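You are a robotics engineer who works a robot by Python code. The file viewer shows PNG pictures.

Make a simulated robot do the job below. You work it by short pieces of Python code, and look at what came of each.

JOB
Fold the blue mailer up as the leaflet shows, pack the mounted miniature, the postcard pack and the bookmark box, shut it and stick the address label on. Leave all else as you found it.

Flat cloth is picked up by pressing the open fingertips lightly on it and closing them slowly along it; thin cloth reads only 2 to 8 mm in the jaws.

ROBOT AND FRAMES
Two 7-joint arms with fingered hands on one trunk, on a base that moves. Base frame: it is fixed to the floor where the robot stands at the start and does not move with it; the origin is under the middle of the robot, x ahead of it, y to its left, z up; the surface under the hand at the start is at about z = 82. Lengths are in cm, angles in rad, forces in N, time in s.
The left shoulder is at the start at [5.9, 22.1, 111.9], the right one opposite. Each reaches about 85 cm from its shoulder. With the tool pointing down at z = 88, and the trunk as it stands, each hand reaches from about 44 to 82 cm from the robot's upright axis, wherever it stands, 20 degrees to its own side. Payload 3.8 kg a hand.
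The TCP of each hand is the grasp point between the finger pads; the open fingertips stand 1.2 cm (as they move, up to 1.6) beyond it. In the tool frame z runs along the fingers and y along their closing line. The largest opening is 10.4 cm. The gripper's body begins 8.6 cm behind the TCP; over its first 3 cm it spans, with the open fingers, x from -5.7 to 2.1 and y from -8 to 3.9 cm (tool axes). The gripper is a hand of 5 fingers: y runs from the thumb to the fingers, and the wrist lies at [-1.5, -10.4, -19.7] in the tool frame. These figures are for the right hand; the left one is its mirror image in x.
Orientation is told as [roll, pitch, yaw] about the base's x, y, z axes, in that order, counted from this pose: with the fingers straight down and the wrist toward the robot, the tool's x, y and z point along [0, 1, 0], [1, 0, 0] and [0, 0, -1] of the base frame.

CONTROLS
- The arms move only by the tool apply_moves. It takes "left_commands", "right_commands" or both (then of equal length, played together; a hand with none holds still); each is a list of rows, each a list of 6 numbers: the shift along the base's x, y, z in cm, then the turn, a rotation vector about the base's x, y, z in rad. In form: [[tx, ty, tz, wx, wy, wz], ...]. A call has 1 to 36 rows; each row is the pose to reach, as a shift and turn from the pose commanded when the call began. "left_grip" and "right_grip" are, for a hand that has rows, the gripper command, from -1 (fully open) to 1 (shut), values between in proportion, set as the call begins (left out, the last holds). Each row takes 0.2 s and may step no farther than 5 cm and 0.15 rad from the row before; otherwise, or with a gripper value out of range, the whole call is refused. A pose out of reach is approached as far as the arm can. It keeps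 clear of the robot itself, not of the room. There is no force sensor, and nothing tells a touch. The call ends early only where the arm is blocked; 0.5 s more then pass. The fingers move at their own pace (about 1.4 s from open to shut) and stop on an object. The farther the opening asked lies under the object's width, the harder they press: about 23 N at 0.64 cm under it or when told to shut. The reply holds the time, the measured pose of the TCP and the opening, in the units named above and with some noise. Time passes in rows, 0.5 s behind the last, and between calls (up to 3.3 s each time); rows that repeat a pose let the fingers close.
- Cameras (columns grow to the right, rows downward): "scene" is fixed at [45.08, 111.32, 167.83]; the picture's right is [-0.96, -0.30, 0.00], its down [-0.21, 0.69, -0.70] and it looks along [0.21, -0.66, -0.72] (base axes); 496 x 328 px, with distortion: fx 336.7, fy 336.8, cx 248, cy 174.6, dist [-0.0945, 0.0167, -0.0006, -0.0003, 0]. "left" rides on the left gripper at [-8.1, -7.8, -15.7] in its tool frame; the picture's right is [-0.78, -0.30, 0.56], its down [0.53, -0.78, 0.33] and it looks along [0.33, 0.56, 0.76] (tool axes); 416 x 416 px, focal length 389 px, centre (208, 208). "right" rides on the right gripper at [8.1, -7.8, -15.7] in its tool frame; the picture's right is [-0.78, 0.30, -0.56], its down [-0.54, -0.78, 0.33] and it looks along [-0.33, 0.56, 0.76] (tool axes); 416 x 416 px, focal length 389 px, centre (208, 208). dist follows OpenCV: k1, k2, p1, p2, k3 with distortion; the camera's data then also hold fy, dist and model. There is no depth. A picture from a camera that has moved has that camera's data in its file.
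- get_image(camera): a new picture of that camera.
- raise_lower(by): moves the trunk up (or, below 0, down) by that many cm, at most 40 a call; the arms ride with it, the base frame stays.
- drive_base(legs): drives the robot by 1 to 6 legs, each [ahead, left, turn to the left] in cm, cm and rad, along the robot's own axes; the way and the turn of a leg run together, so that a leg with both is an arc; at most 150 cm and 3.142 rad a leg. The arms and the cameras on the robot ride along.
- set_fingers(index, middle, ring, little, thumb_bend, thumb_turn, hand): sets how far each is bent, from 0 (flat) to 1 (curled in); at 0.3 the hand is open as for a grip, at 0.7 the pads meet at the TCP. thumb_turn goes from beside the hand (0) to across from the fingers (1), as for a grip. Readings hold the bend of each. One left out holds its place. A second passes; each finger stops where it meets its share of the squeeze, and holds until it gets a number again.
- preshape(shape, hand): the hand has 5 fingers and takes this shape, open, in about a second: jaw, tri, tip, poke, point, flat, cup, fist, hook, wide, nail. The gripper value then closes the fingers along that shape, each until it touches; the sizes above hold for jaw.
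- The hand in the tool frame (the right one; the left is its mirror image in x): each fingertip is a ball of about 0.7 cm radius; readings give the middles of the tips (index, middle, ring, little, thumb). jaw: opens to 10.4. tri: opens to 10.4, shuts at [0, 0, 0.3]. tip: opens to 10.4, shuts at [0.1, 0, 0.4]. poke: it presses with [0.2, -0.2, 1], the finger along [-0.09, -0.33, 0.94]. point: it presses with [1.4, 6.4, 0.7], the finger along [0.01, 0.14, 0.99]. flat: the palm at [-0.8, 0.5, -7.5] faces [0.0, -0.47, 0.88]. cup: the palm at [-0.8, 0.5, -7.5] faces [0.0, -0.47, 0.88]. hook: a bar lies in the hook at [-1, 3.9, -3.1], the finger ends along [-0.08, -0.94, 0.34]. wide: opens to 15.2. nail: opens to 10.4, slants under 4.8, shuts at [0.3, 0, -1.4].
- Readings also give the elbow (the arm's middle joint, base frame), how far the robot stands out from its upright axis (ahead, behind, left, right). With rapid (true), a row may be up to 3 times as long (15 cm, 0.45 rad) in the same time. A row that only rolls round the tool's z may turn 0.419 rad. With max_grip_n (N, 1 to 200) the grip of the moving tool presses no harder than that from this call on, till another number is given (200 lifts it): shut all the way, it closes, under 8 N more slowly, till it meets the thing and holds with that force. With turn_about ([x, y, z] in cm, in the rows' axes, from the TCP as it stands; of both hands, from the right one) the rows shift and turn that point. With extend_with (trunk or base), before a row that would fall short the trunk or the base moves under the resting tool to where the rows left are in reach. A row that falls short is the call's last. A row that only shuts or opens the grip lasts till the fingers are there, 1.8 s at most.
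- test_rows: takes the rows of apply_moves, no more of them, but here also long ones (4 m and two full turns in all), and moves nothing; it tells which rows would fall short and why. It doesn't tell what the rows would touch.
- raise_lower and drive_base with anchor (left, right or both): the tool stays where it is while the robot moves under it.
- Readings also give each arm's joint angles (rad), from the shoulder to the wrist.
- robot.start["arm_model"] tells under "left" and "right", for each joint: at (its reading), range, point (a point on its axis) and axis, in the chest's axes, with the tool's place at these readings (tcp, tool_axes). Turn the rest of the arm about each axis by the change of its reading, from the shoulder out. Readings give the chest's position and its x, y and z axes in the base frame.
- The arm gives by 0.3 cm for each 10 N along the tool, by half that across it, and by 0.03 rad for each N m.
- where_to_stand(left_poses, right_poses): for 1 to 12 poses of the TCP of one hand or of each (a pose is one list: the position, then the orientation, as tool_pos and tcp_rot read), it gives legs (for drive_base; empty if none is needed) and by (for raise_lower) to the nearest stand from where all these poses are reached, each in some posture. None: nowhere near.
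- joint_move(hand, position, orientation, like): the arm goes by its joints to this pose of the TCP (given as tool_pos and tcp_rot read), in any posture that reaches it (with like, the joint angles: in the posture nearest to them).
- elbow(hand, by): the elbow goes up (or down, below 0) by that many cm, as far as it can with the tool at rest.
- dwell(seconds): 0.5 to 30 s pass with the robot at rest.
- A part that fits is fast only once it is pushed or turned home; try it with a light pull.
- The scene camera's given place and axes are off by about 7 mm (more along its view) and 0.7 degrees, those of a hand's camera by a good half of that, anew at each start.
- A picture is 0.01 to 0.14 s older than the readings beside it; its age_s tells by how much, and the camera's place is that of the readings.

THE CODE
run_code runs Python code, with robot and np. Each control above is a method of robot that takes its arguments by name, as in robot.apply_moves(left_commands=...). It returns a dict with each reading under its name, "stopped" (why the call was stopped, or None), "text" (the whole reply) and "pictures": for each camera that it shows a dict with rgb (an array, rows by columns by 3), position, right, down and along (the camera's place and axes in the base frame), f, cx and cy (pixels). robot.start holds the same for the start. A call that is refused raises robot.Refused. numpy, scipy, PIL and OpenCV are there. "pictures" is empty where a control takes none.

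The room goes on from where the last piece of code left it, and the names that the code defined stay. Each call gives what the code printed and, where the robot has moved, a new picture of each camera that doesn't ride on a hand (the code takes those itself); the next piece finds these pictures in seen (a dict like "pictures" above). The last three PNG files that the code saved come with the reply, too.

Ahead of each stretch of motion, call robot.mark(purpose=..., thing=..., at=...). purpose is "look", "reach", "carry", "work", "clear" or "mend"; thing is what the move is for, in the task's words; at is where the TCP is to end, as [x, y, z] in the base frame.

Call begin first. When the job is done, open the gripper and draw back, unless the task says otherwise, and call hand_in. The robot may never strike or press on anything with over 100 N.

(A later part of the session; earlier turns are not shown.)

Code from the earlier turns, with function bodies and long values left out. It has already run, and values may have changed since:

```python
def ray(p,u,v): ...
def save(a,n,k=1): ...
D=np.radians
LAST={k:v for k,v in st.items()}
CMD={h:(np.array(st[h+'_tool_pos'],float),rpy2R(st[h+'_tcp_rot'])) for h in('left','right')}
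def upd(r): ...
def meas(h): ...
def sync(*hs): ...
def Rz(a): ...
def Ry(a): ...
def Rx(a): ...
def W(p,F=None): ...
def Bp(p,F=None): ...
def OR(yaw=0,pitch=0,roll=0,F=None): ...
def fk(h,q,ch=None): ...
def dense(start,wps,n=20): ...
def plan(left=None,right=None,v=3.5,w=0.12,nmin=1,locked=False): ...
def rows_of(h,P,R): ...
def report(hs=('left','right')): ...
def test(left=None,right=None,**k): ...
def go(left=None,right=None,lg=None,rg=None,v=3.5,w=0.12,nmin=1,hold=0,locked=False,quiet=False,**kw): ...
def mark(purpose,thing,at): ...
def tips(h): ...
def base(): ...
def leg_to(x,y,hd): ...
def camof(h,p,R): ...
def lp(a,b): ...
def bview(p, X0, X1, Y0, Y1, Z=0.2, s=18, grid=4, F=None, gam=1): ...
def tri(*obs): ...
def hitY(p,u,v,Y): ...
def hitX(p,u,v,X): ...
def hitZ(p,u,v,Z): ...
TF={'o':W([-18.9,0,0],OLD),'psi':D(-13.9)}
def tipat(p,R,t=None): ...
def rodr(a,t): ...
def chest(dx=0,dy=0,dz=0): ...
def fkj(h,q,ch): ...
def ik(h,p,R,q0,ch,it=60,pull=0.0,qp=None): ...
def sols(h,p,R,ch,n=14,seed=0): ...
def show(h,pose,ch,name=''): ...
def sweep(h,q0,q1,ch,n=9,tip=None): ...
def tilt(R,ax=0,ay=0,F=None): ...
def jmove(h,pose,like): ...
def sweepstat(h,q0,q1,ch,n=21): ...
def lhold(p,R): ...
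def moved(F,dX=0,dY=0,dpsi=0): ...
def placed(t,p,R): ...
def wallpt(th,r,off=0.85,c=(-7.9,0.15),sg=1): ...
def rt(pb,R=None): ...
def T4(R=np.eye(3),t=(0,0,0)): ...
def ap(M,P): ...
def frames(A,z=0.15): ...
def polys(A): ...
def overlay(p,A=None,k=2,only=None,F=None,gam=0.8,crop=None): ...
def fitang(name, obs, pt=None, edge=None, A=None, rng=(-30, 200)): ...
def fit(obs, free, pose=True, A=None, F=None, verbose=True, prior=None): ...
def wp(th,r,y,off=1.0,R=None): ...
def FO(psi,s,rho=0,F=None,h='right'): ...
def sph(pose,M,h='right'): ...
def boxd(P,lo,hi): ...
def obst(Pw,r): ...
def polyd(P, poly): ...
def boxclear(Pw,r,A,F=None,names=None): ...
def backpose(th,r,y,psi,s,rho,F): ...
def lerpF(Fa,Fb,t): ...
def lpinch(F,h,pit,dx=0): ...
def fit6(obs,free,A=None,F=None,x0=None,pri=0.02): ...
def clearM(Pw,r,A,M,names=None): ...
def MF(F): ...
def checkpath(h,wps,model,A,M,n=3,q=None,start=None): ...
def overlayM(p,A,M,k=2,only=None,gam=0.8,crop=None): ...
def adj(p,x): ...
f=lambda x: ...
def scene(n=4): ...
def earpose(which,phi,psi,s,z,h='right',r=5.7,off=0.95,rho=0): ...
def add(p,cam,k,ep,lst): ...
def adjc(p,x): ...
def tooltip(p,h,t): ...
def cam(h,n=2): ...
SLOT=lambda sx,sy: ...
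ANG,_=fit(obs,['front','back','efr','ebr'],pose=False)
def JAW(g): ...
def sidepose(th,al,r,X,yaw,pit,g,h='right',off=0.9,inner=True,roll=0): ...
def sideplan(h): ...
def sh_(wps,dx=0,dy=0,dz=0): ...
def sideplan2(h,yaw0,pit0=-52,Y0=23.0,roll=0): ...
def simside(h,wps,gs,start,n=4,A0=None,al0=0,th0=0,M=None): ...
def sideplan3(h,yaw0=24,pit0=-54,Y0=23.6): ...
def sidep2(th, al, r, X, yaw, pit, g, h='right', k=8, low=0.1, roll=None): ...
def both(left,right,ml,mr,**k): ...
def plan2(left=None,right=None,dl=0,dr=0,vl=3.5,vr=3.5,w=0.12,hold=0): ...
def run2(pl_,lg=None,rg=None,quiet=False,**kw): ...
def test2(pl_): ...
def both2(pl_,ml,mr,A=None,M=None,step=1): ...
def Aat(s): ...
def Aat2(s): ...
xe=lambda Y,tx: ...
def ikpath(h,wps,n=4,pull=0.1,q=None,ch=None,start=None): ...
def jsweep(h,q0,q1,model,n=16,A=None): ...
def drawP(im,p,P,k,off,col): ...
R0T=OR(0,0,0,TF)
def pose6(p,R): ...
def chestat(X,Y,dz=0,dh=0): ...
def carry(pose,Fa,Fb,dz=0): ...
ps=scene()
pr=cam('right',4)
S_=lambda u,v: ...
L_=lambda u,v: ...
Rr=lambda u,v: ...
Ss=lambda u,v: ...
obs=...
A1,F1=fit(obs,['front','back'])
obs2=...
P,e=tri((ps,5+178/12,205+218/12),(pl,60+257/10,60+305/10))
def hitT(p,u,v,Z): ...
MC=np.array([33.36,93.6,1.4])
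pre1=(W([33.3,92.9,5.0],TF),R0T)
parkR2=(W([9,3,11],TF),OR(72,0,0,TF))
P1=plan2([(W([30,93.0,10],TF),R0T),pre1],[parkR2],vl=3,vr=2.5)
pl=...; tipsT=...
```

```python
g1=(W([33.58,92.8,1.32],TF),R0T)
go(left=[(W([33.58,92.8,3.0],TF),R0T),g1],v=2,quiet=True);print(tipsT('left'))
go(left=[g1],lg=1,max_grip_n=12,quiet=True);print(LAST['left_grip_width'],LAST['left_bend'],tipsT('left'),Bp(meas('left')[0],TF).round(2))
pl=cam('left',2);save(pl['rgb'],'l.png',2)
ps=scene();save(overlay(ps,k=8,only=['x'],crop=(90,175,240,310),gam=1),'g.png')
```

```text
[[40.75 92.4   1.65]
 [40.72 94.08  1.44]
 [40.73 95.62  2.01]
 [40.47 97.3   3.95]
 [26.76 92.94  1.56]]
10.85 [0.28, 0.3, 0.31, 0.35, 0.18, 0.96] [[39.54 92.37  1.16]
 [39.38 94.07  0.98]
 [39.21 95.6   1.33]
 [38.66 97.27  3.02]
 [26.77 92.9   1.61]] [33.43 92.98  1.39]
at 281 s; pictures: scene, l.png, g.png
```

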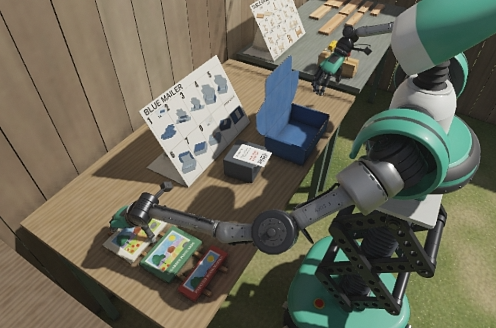

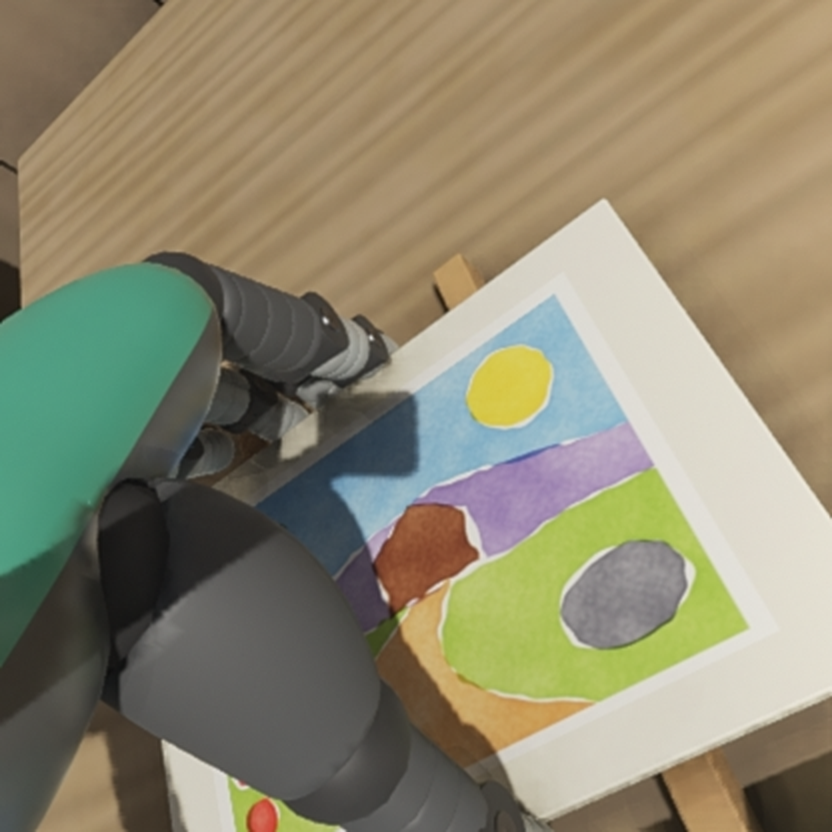

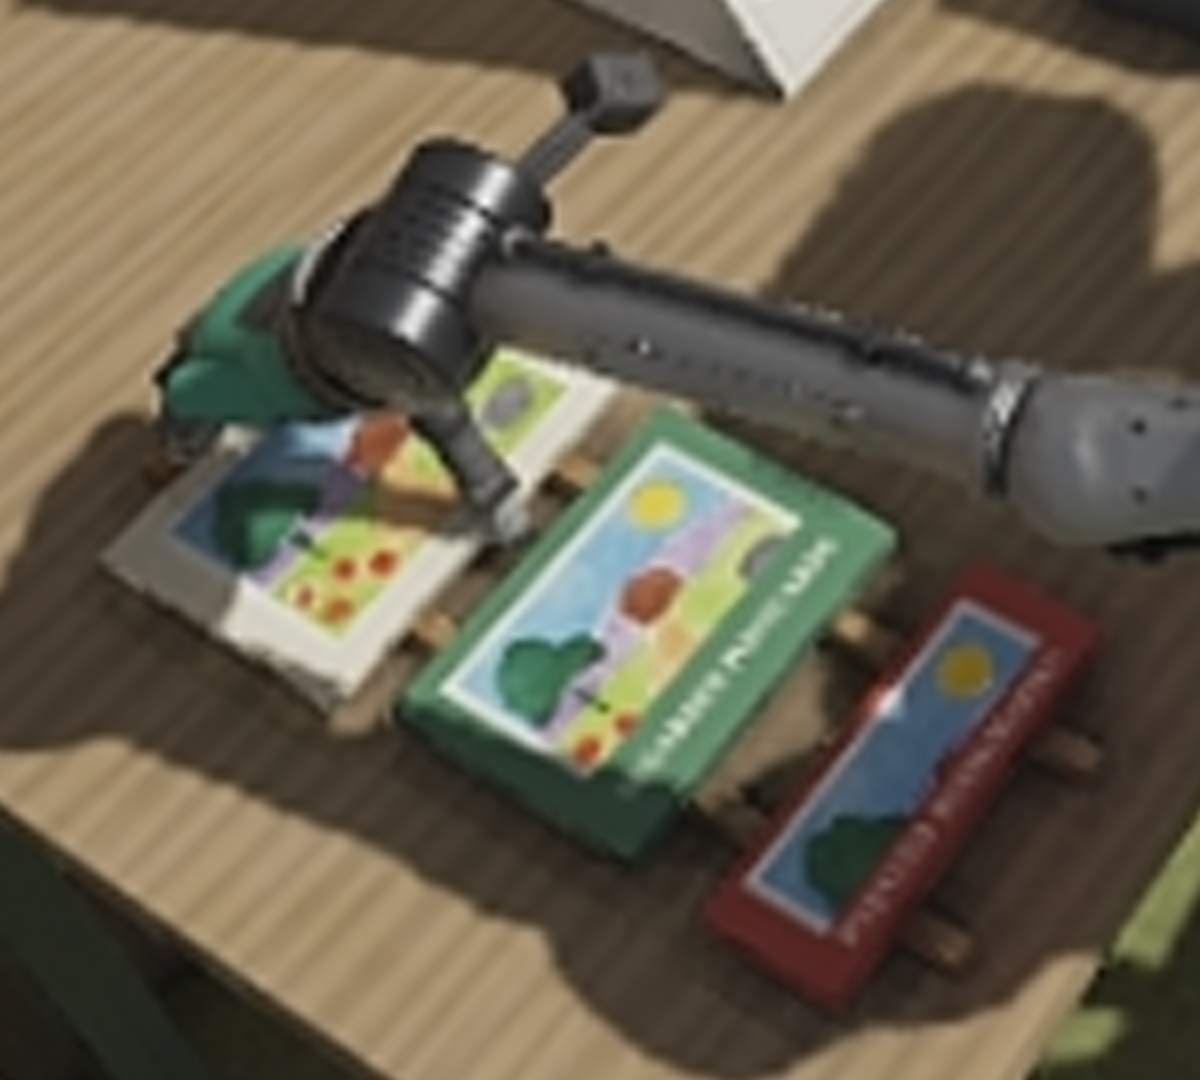

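```python
mark('carry','mounted miniature',W([0,-0.6,1.6]))
go(left=[(W([33.55,92.8,2.6],TF),R0T),(W([32,92,6.5],TF),R0T)],v=1.6,quiet=True);print(LAST['left_grip_width'],LAST['left_bend'],tipsT('left'),Bp(meas('left')[0],TF).round(2))
pl2=cam('left',2);save(np.hstack([pl['rgb'],pl2['rgb']]),'l.png',2)
ps=scene();save(overlay(ps,k=8,only=['x'],crop=(90,175,240,310),gam=1),'g.png')
RB=OR(0,0)
Lc=[(W([26,82,11],TF),R0T),(W([20,68,12.3],TF),R0T),(W([12.5,55,12.3],TF),R0T),(W([9.8,44,12.0],TF),R0T),(W([-0.3,2.5,11.3]),RB),(W([-0.05,-0.6,9.3]),RB),(W([0.0,-0.6,5.5]),RB)]
P1=plan2(Lc+[(W([0,-0.6,1.5]),RB)],vl=4);test2(P1);both2(P1,JAW(-1),JAW(-1),step=2)
```

```text
10.92 [0.28, 0.3, 0.31, 0.35, 0.15, 0.97] [[38.   91.36  6.28]
 [37.98 93.08  6.09]
 [37.93 94.65  6.47]
 [37.24 96.28  8.11]
 [25.42 92.    6.62]] [32.03 91.99  6.45]
21 rows: every row is in reach
left 
0 hands 71.2 L {} {} R {} {}
2 hands 64.9 L {} {} R {} {}
4 hands 57.9 L {} {} R {} {}
6 hands 50.7 L {} {} R {} {}
8 hands 44.0 L {} {} R {} {}
10 hands 37.8 L {} {'stand': 2.6} R {} {}
12 hands 31.3 L {} {'stand': 2.5} R {} {}
14 hands 24.4 L {} {'stand': 3.1} R {} {}
16 hands 17.6 L {} {} R {} {}
18 hands 11.4 L {'front': (1.2, 16), 'back': (1.4, 8), 'lid': (1.0, 9)} {} R {} {}
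20 hands 9.3 L {'base': (0.0, 4), 'front': (1.1, 16), 'back': (0.7, 9), 'lid': (1.0, 14)} {} R {} {}
at 283 s; pictures: scene, l.png, g.png
```

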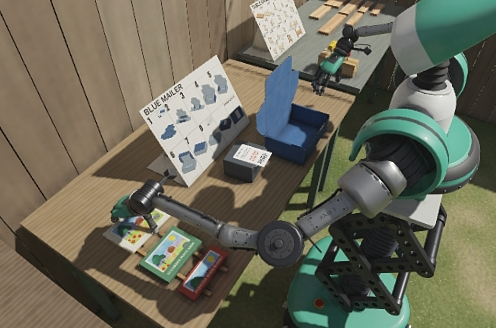

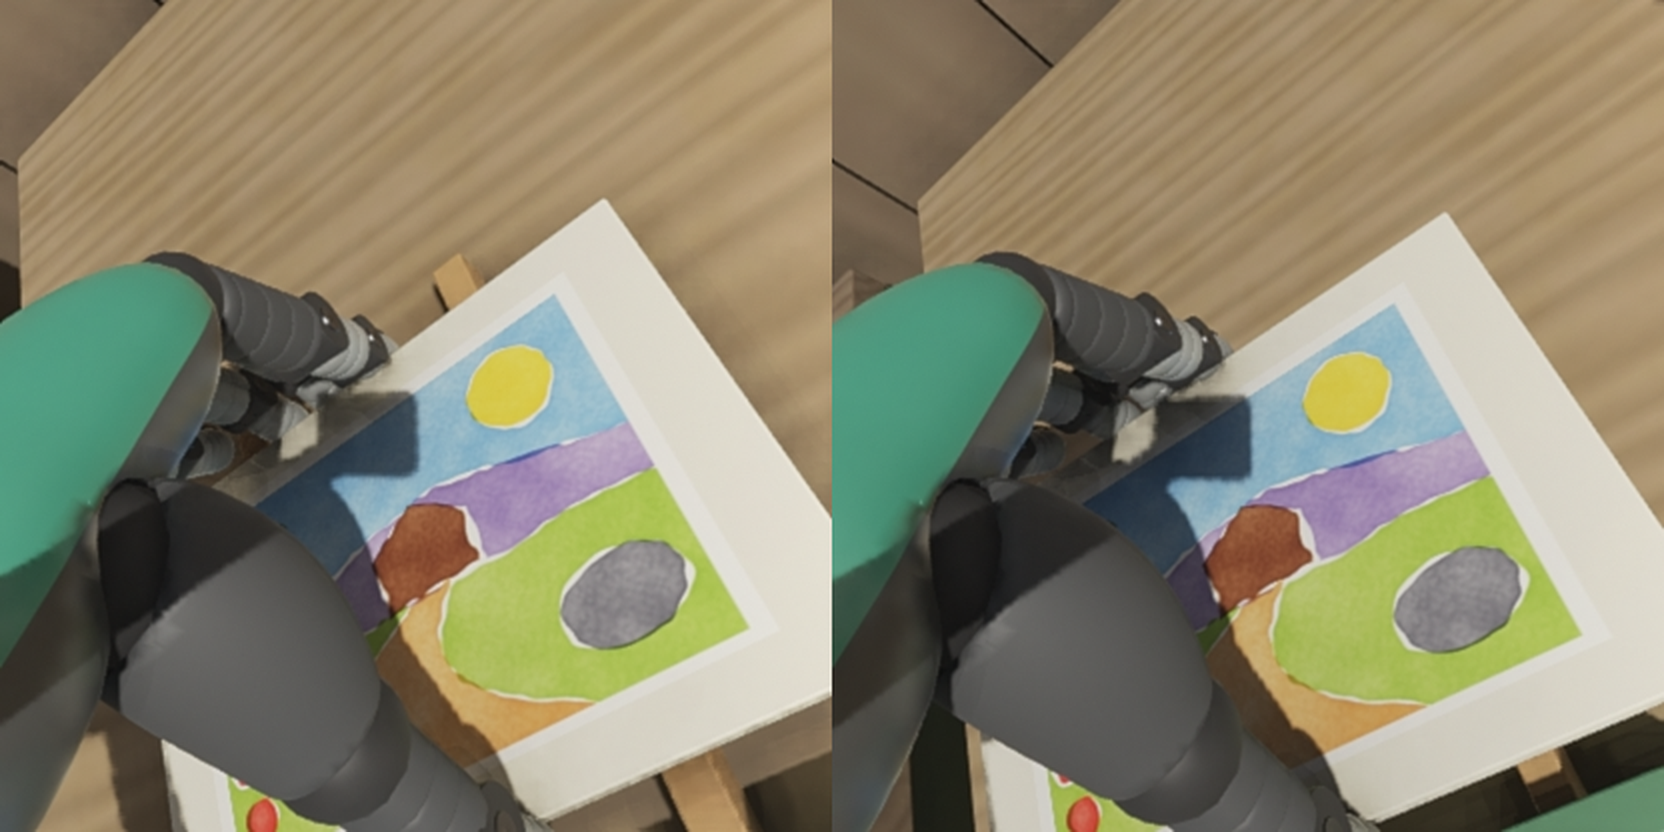

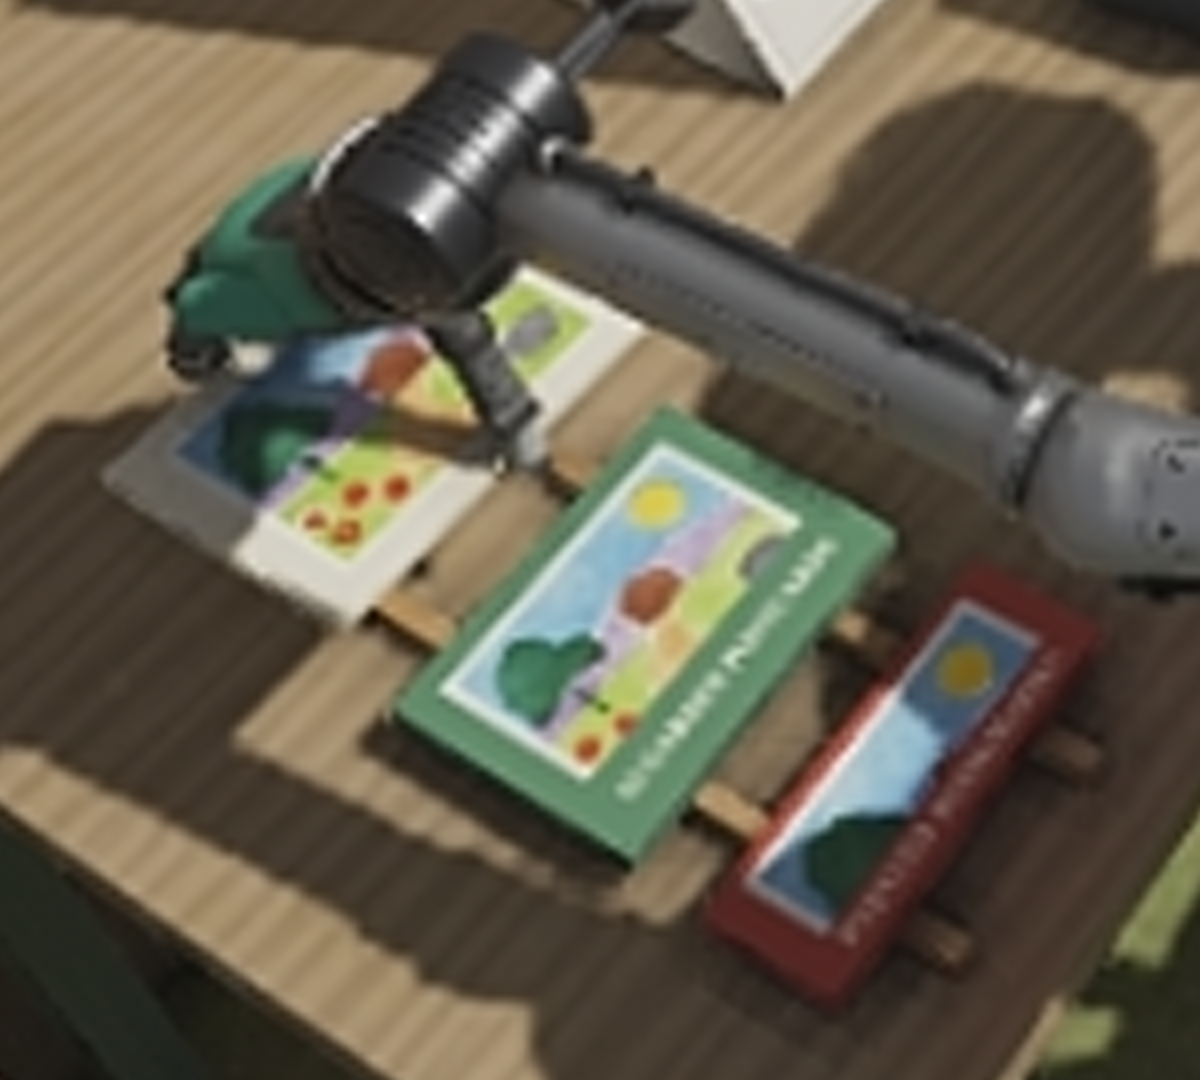

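```python
run2(plan2(Lc[:-1],vl=4))
print(LAST['left_grip_width'],tips('left'))
pl=cam('left',2);pr=cam('right',2);ps=scene()
save(overlay(pl,k=2,only=['base','front','back']),'l.png');save(overlay(pr,k=2,only=['base','front','back']),'r.png');save(overlay(ps,k=6,only=['base'],gam=0.7,crop=(235,45,375,185)),'s.png')
```

```text
t 286.9 rows 19
 left: box [ 0.09 -0.5   9.49] err [0.14 0.1  0.19] rot [ 0.   0.  -0.1] grip 10.9 bend [0.29, 0.31, 0.31, 0.35, 0.15, 0.97] q [1.01, -0.11, -1.34, 1.62, 0.25, -1.8, 1.41] elbow [-12.  33.  22.]
 right: box [ -2.58 -25.03  10.94] err [-0.08 -0.14 -0.06] rot [0.1 0.  0.2] grip 10.38 bend [0.3, 0.3, 0.3, 0.3, 0.3, 0.97] q [0.18, 1.75, -0.47, 1.71, 2.41, -1.05, -1.52] elbow [-35. -33.  42.]
10.9 [[ 6.06 -1.14  9.29]
 [ 5.87  0.59  9.14]
 [ 5.87  2.23  9.35]
 [ 5.32  3.78 11.14]
 [-6.55 -0.53  9.7 ]]
at 287 s; pictures: scene, l.png, r.png, s.png
```

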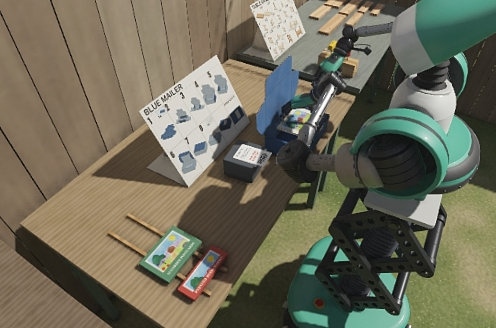

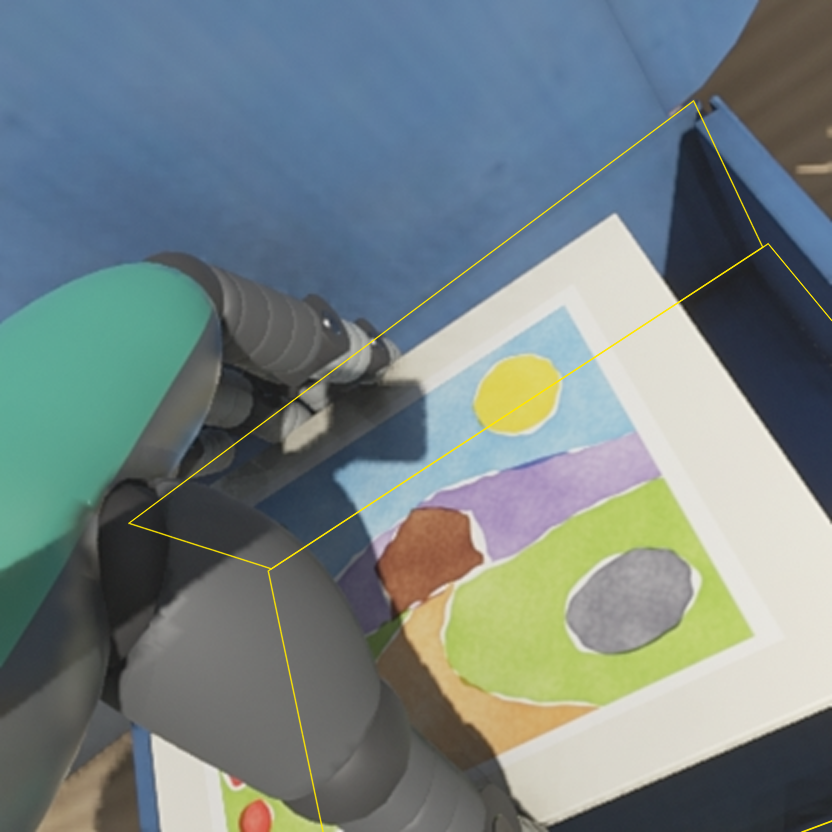

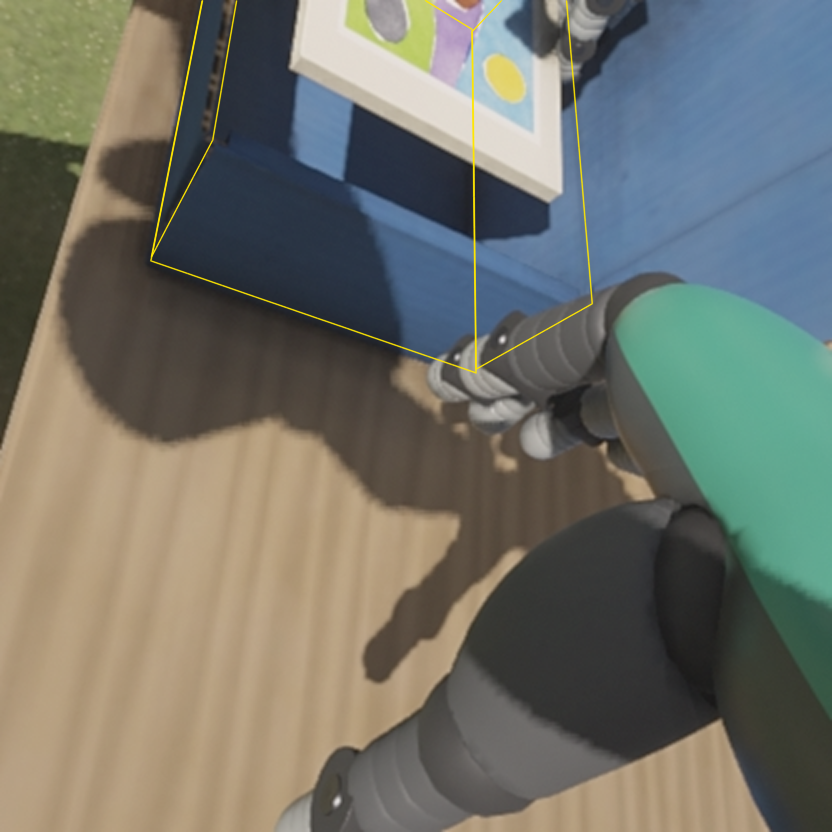

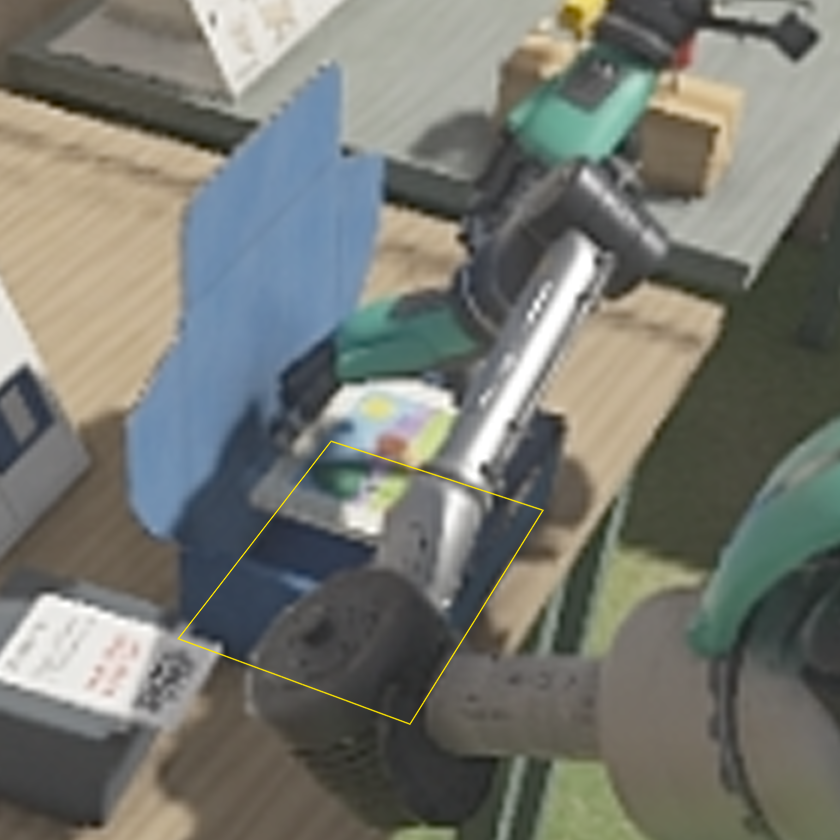

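```python
go(left=[(W([-0.02,-0.65,5.5]),RB),(W([0.0,-0.65,1.25]),RB)],v=2.2);print(tips('left'))
go(left=[CMD['left']],lg=-0.6,quiet=True);print(LAST['left_grip_width'],tips('left'))
pl=cam('left',2);pr=cam('right',2)
save(overlay(pl,k=2,only=['base'],gam=0.7),'l.png');save(overlay(pr,k=2,only=['base','front','back']),'r.png')
```

```text
t 288.3 rows 5
 left: box [ 0.05 -0.68  1.41] err [ 0.05 -0.03  0.16] rot [-0.1  0.  -0.1] grip 11.1 bend [0.29, 0.31, 0.31, 0.35, 0.1, 0.96] q [1.04, -0.08, -1.55, 1.5, 0.31, -1.61, 1.58] elbow [-12.  34.  22.]
 right: box [ -2.59 -25.03  10.97] err [-0.09 -0.14 -0.03] rot [ 0.  -0.1  0.2] grip 10.38 bend [0.3, 0.3, 0.3, 0.3, 0.3, 0.97] q [0.18, 1.75, -0.47, 1.71, 2.42, -1.05, -1.52] elbow [-35. -33.  43.]
[[ 6.02 -1.31  1.21]
 [ 5.88  0.38  0.92]
 [ 5.71  2.    1.2 ]
 [ 5.28  3.6   3.05]
 [-6.6  -0.75  1.57]]
12.31 [[ 6.79 -1.26  1.56]
 [ 6.53  0.39  1.36]
 [ 6.75  1.97  1.73]
 [ 6.07  3.58  3.51]
 [-6.8  -0.72  1.77]]
at 290 s; pictures: scene, l.png, r.png
```

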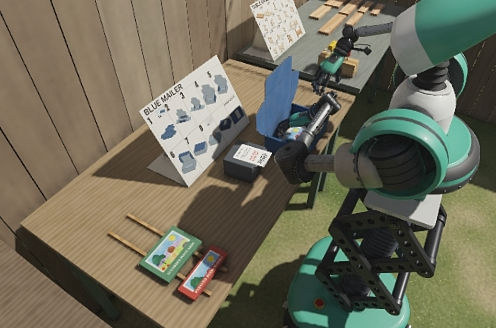

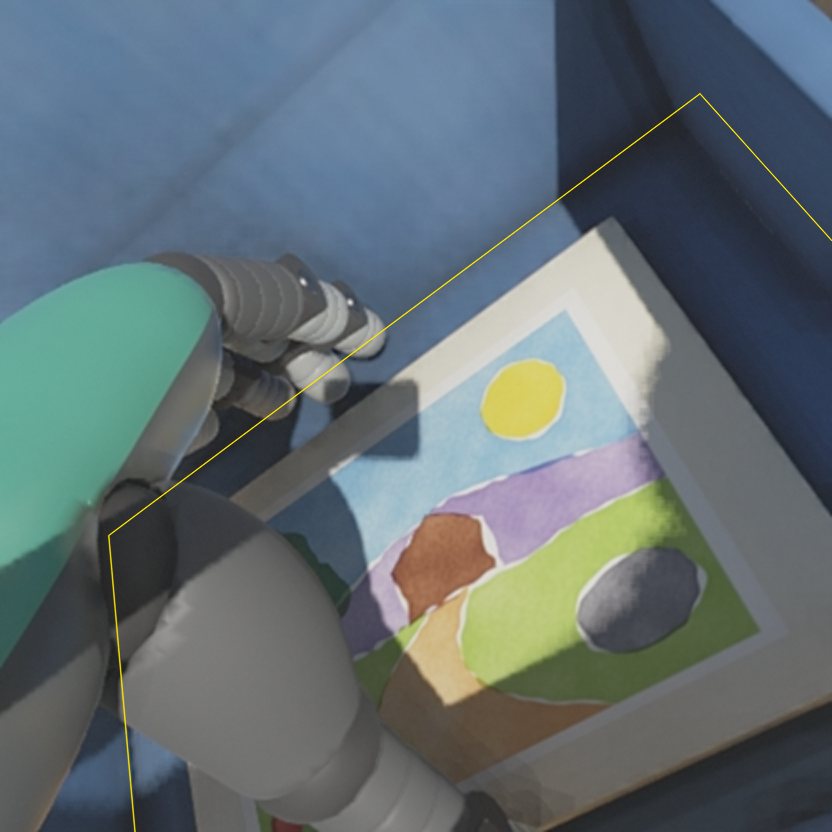

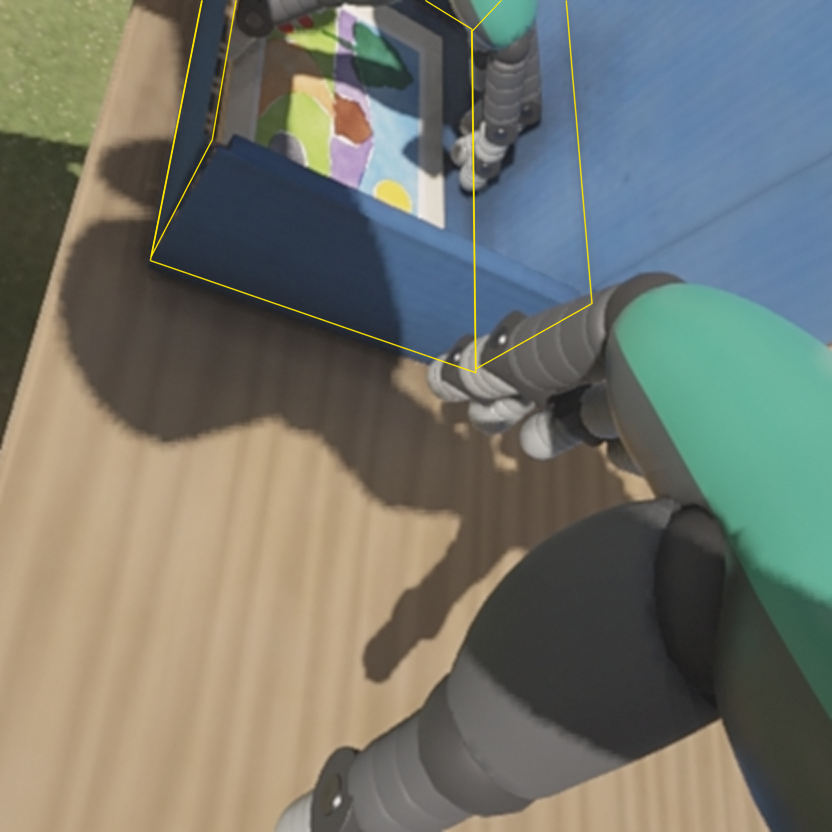

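```python
for nm,c,Z in (('post',((665,246),(893,370),(632,697),(395,546)),2.05),('book',((978,401),(1103,466),(840,835),(706,750)),2.2)):
    print(nm,[hitT(*S_(*x),Z).round(2)[:2].tolist() for x in c])
preP=(W([20.0,92.8,5.5],TF),R0T)
Lb=[(W([-0.1,-0.65,5.5]),RB),(W([-0.35,0,10.3]),RB),(W([9.8,42,11.6],TF),R0T),(W([12.5,55,11.8],TF),R0T),(W([18,70,11.5],TF),R0T),(W([20,87,9.5],TF),R0T),preP]
P1=plan2(Lb,vl=4.5)
if test2(P1):
    mark('reach','postcard pack',W([20,92.8,1.7],TF))
    run2(P1);print(tipsT('left'))
    pl=cam('left',4);save(pl['rgb'],'l.png',2);save(bview(pl,8,32,80,106,Z=2.05,s=30,grid=2,F=TF),'g2.png')
    pr=cam('right');save(overlay(pr,k=2,only=['base','front','back']),'r.png')
```

```text
post [[25.19, 85.55], [14.52, 85.56], [14.46, 100.57], [25.21, 100.51]]
book [[11.04, 85.12], [5.71, 85.06], [5.58, 100.87], [11.1, 100.81]]
19 rows: every row is in reach
left 
t 294.1 rows 19
 left: box [11.21 64.49  5.56] err [ 0.2  -0.08  0.06] rot [-0.1 -0.2  0. ] grip 12.26 bend [0.26, 0.26, 0.24, 0.18, 0.0, 0.98] q [1.02, 1.5, -1.28, 1.63, 1.35, -0.59, 0.24] elbow [-30.  69.  36.]
 right: box [ -2.58 -25.01  10.96] err [-0.09 -0.12 -0.04] rot [ 0.  -0.1  0.2] grip 10.38 bend [0.3, 0.3, 0.3, 0.3, 0.3, 0.97] q [0.18, 1.74, -0.46, 1.7, 2.41, -1.05, -1.52] elbow [-35. -33.  43.]
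[[26.87 92.17  5.85]
 [27.02 93.92  5.67]
 [27.01 95.36  6.04]
 [26.84 96.99  8.06]
 [13.42 92.79  5.84]]
at 294 s; pictures: scene, l.png, g2.png, r.png
```

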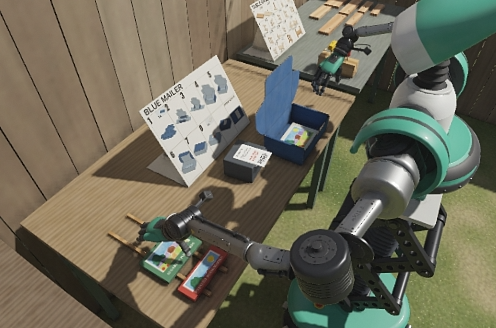

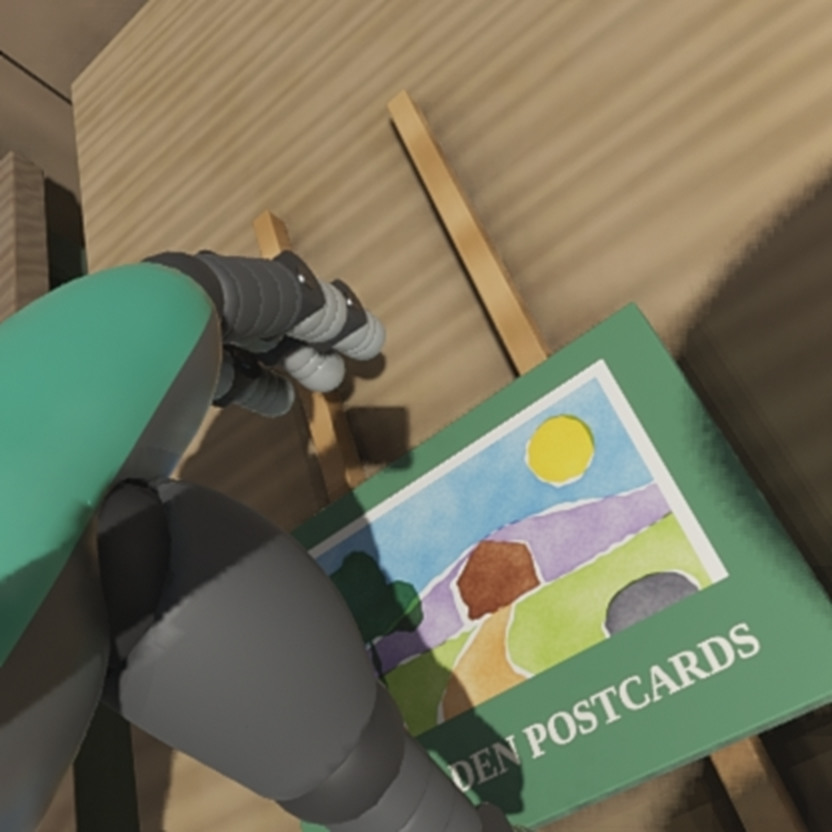

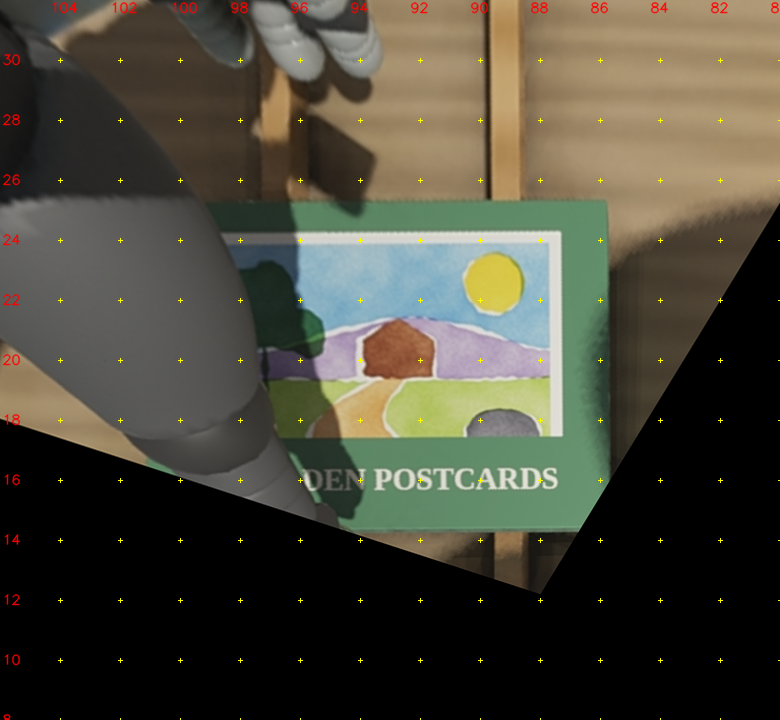

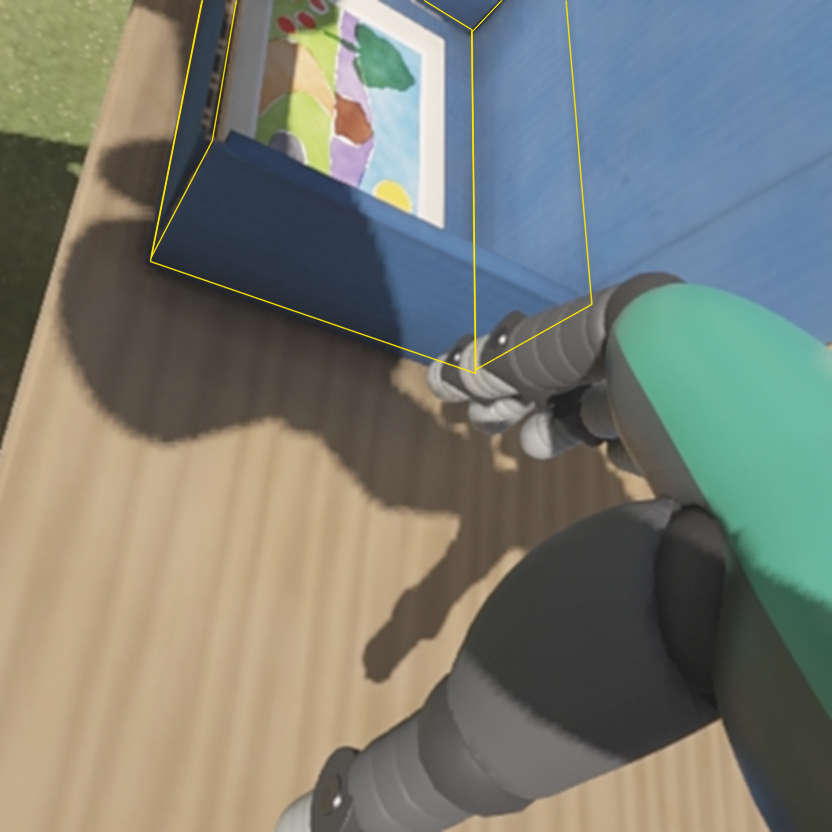

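```python
g2=(W([19.68,92.75,1.7],TF),R0T)
go(left=[g2],v=2,quiet=True);print(tipsT('left'))
go(left=[g2],lg=1,max_grip_n=14,quiet=True);print(LAST['left_grip_width'],LAST['left_bend'],tipsT('left'),Bp(meas('left')[0],TF).round(2))
pl=cam('left',1)
if 9.5<LAST['left_grip_width']<11.5:
    mark('carry','postcard pack',W([0,-0.5,2.0]))
    go(left=[(W([19.7,92.7,3.0],TF),R0T),(W([19.8,91.5,6.5],TF),R0T)],v=1.8,quiet=True);print(LAST['left_grip_width'],tipsT('left'))
pl2=cam('left',2);save(np.hstack([pl['rgb'],pl2['rgb']]),'l.png',2)
```

```text
[[26.35 92.18  2.08]
 [26.49 93.93  1.9 ]
 [26.48 95.37  2.27]
 [26.31 97.    4.29]
 [12.9  92.77  2.07]]
10.79 [0.31, 0.31, 0.32, 0.33, 0.38, 0.97] [[25.64 92.1   1.65]
 [25.55 93.86  1.47]
 [25.41 95.42  1.76]
 [25.09 96.94  3.47]
 [13.41 92.6   1.7 ]] [19.71 92.69  1.77]
10.42 [[25.82 91.03  6.31]
 [25.63 92.81  6.24]
 [25.54 94.49  6.55]
 [25.17 95.89  8.24]
 [13.76 91.62  6.43]]
at 297 s; pictures: scene, l.png
```

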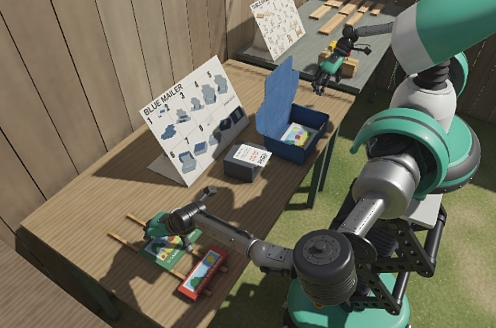

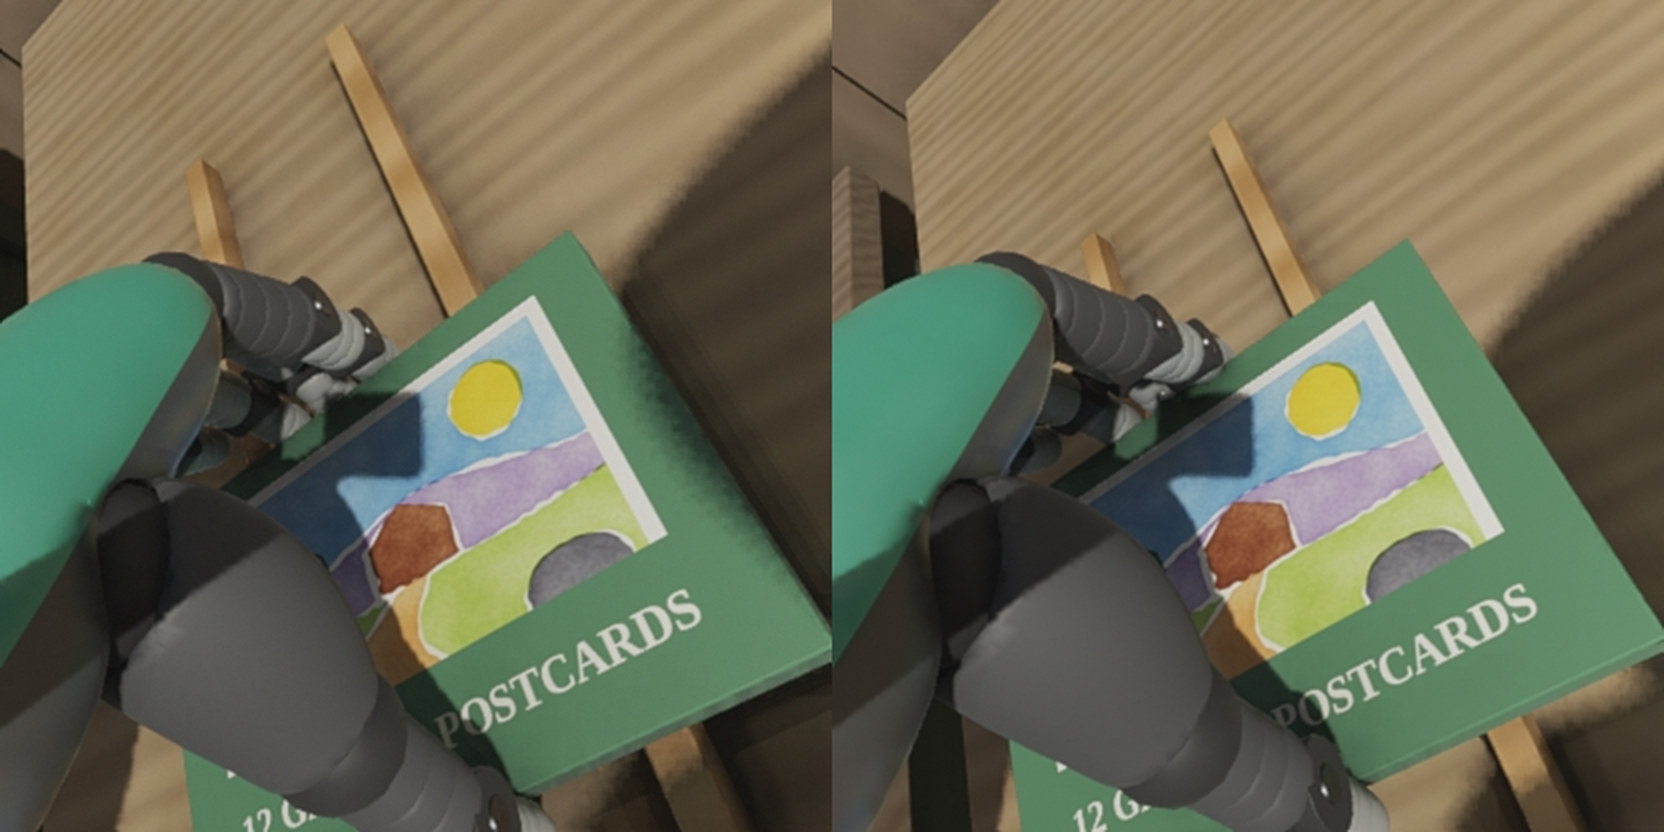

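```python
Lc=[(W([19.5,82,10.5],TF),R0T),(W([17.5,68,12.4],TF),R0T),(W([12.5,55,12.5],TF),R0T),(W([9.8,44,12.1],TF),R0T),(W([-0.3,2.5,11.3]),RB),(W([-0.05,-0.55,9.0]),RB)]
P1=plan2(Lc,vl=4)
if test2(P1) and run2(P1,quiet=True):
    print(LAST['left_grip_width'])
    if LAST['left_grip_width']>9.8:
        go(left=[(W([0.0,-0.55,5.5]),RB),(W([0.0,-0.55,1.8]),RB)],v=2.2);print(tips('left'))
        go(left=[CMD['left']],lg=-0.54,quiet=True);print(LAST['left_grip_width'],tips('left'))
pl=cam('left',2);pr=cam('right',2)
save(overlay(pl,k=2,only=['base'],gam=0.7),'l.png');save(overlay(pr,k=2,only=['base','front','back']),'r.png')
```

```text
18 rows: every row is in reach
left 
6.09
at 302 s; pictures: scene, l.png, r.png
```

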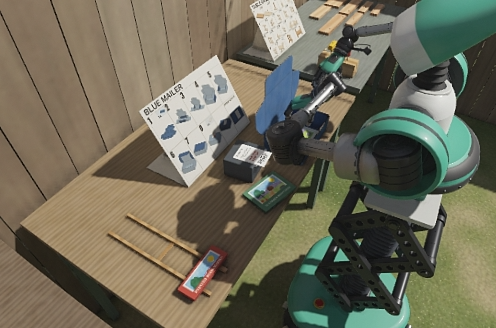

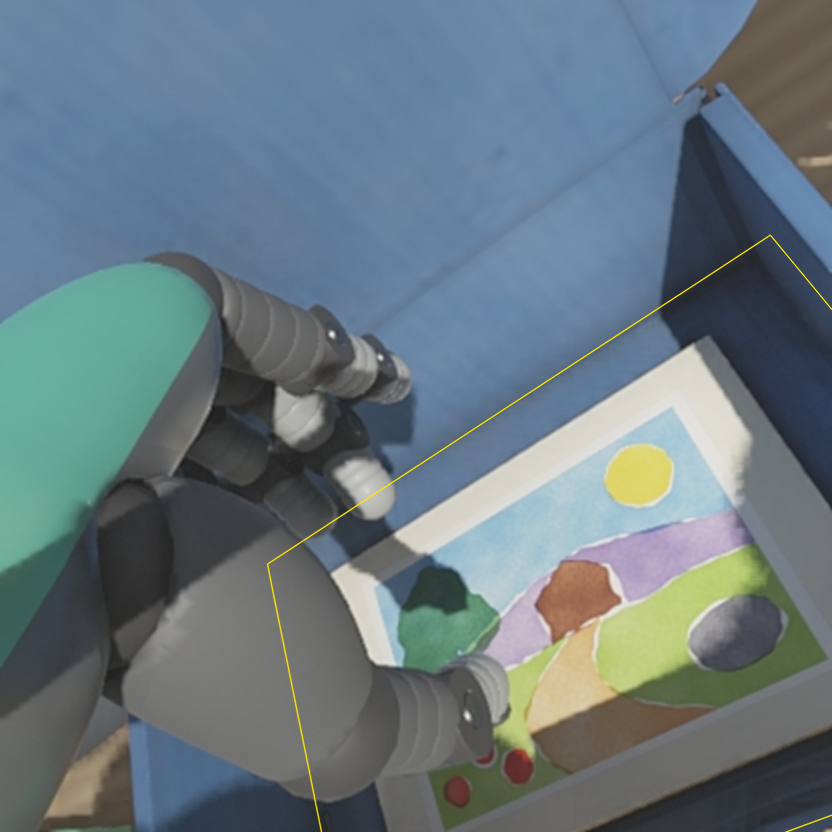

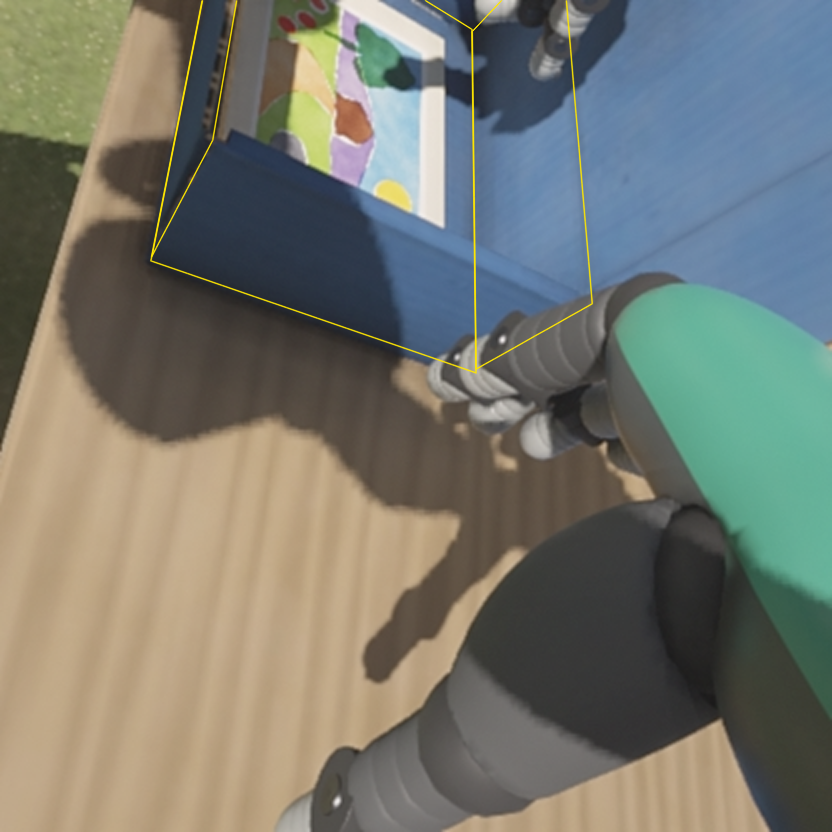

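```python
ps=scene(10)
save(overlay(ps,k=10,only=['x'],crop=(210,130,320,225),gam=0.8),'g.png')
save(np.hstack([bview(ps,-6,30,38,74,Z=1.1,s=22,grid=2,F=TF,gam=0.7),bview(ps,-2,34,36,72,Z=8.3,s=22,grid=2,F=TF)]),'g2.png')
print(LAST['left_bend'],LAST['left_fingertips'])
```

```text
[0.33, 0.56, 0.55, 0.51, 0.5, 1.0] [[-0.6, 5.41, 0.41], [1.09, 2.57, 0.39], [2.7, 2.8, -0.08], [4.2, 3.52, -1.26], [0.05, -3.28, 0.33]]
at 304 s; pictures: g.png, g2.png
```

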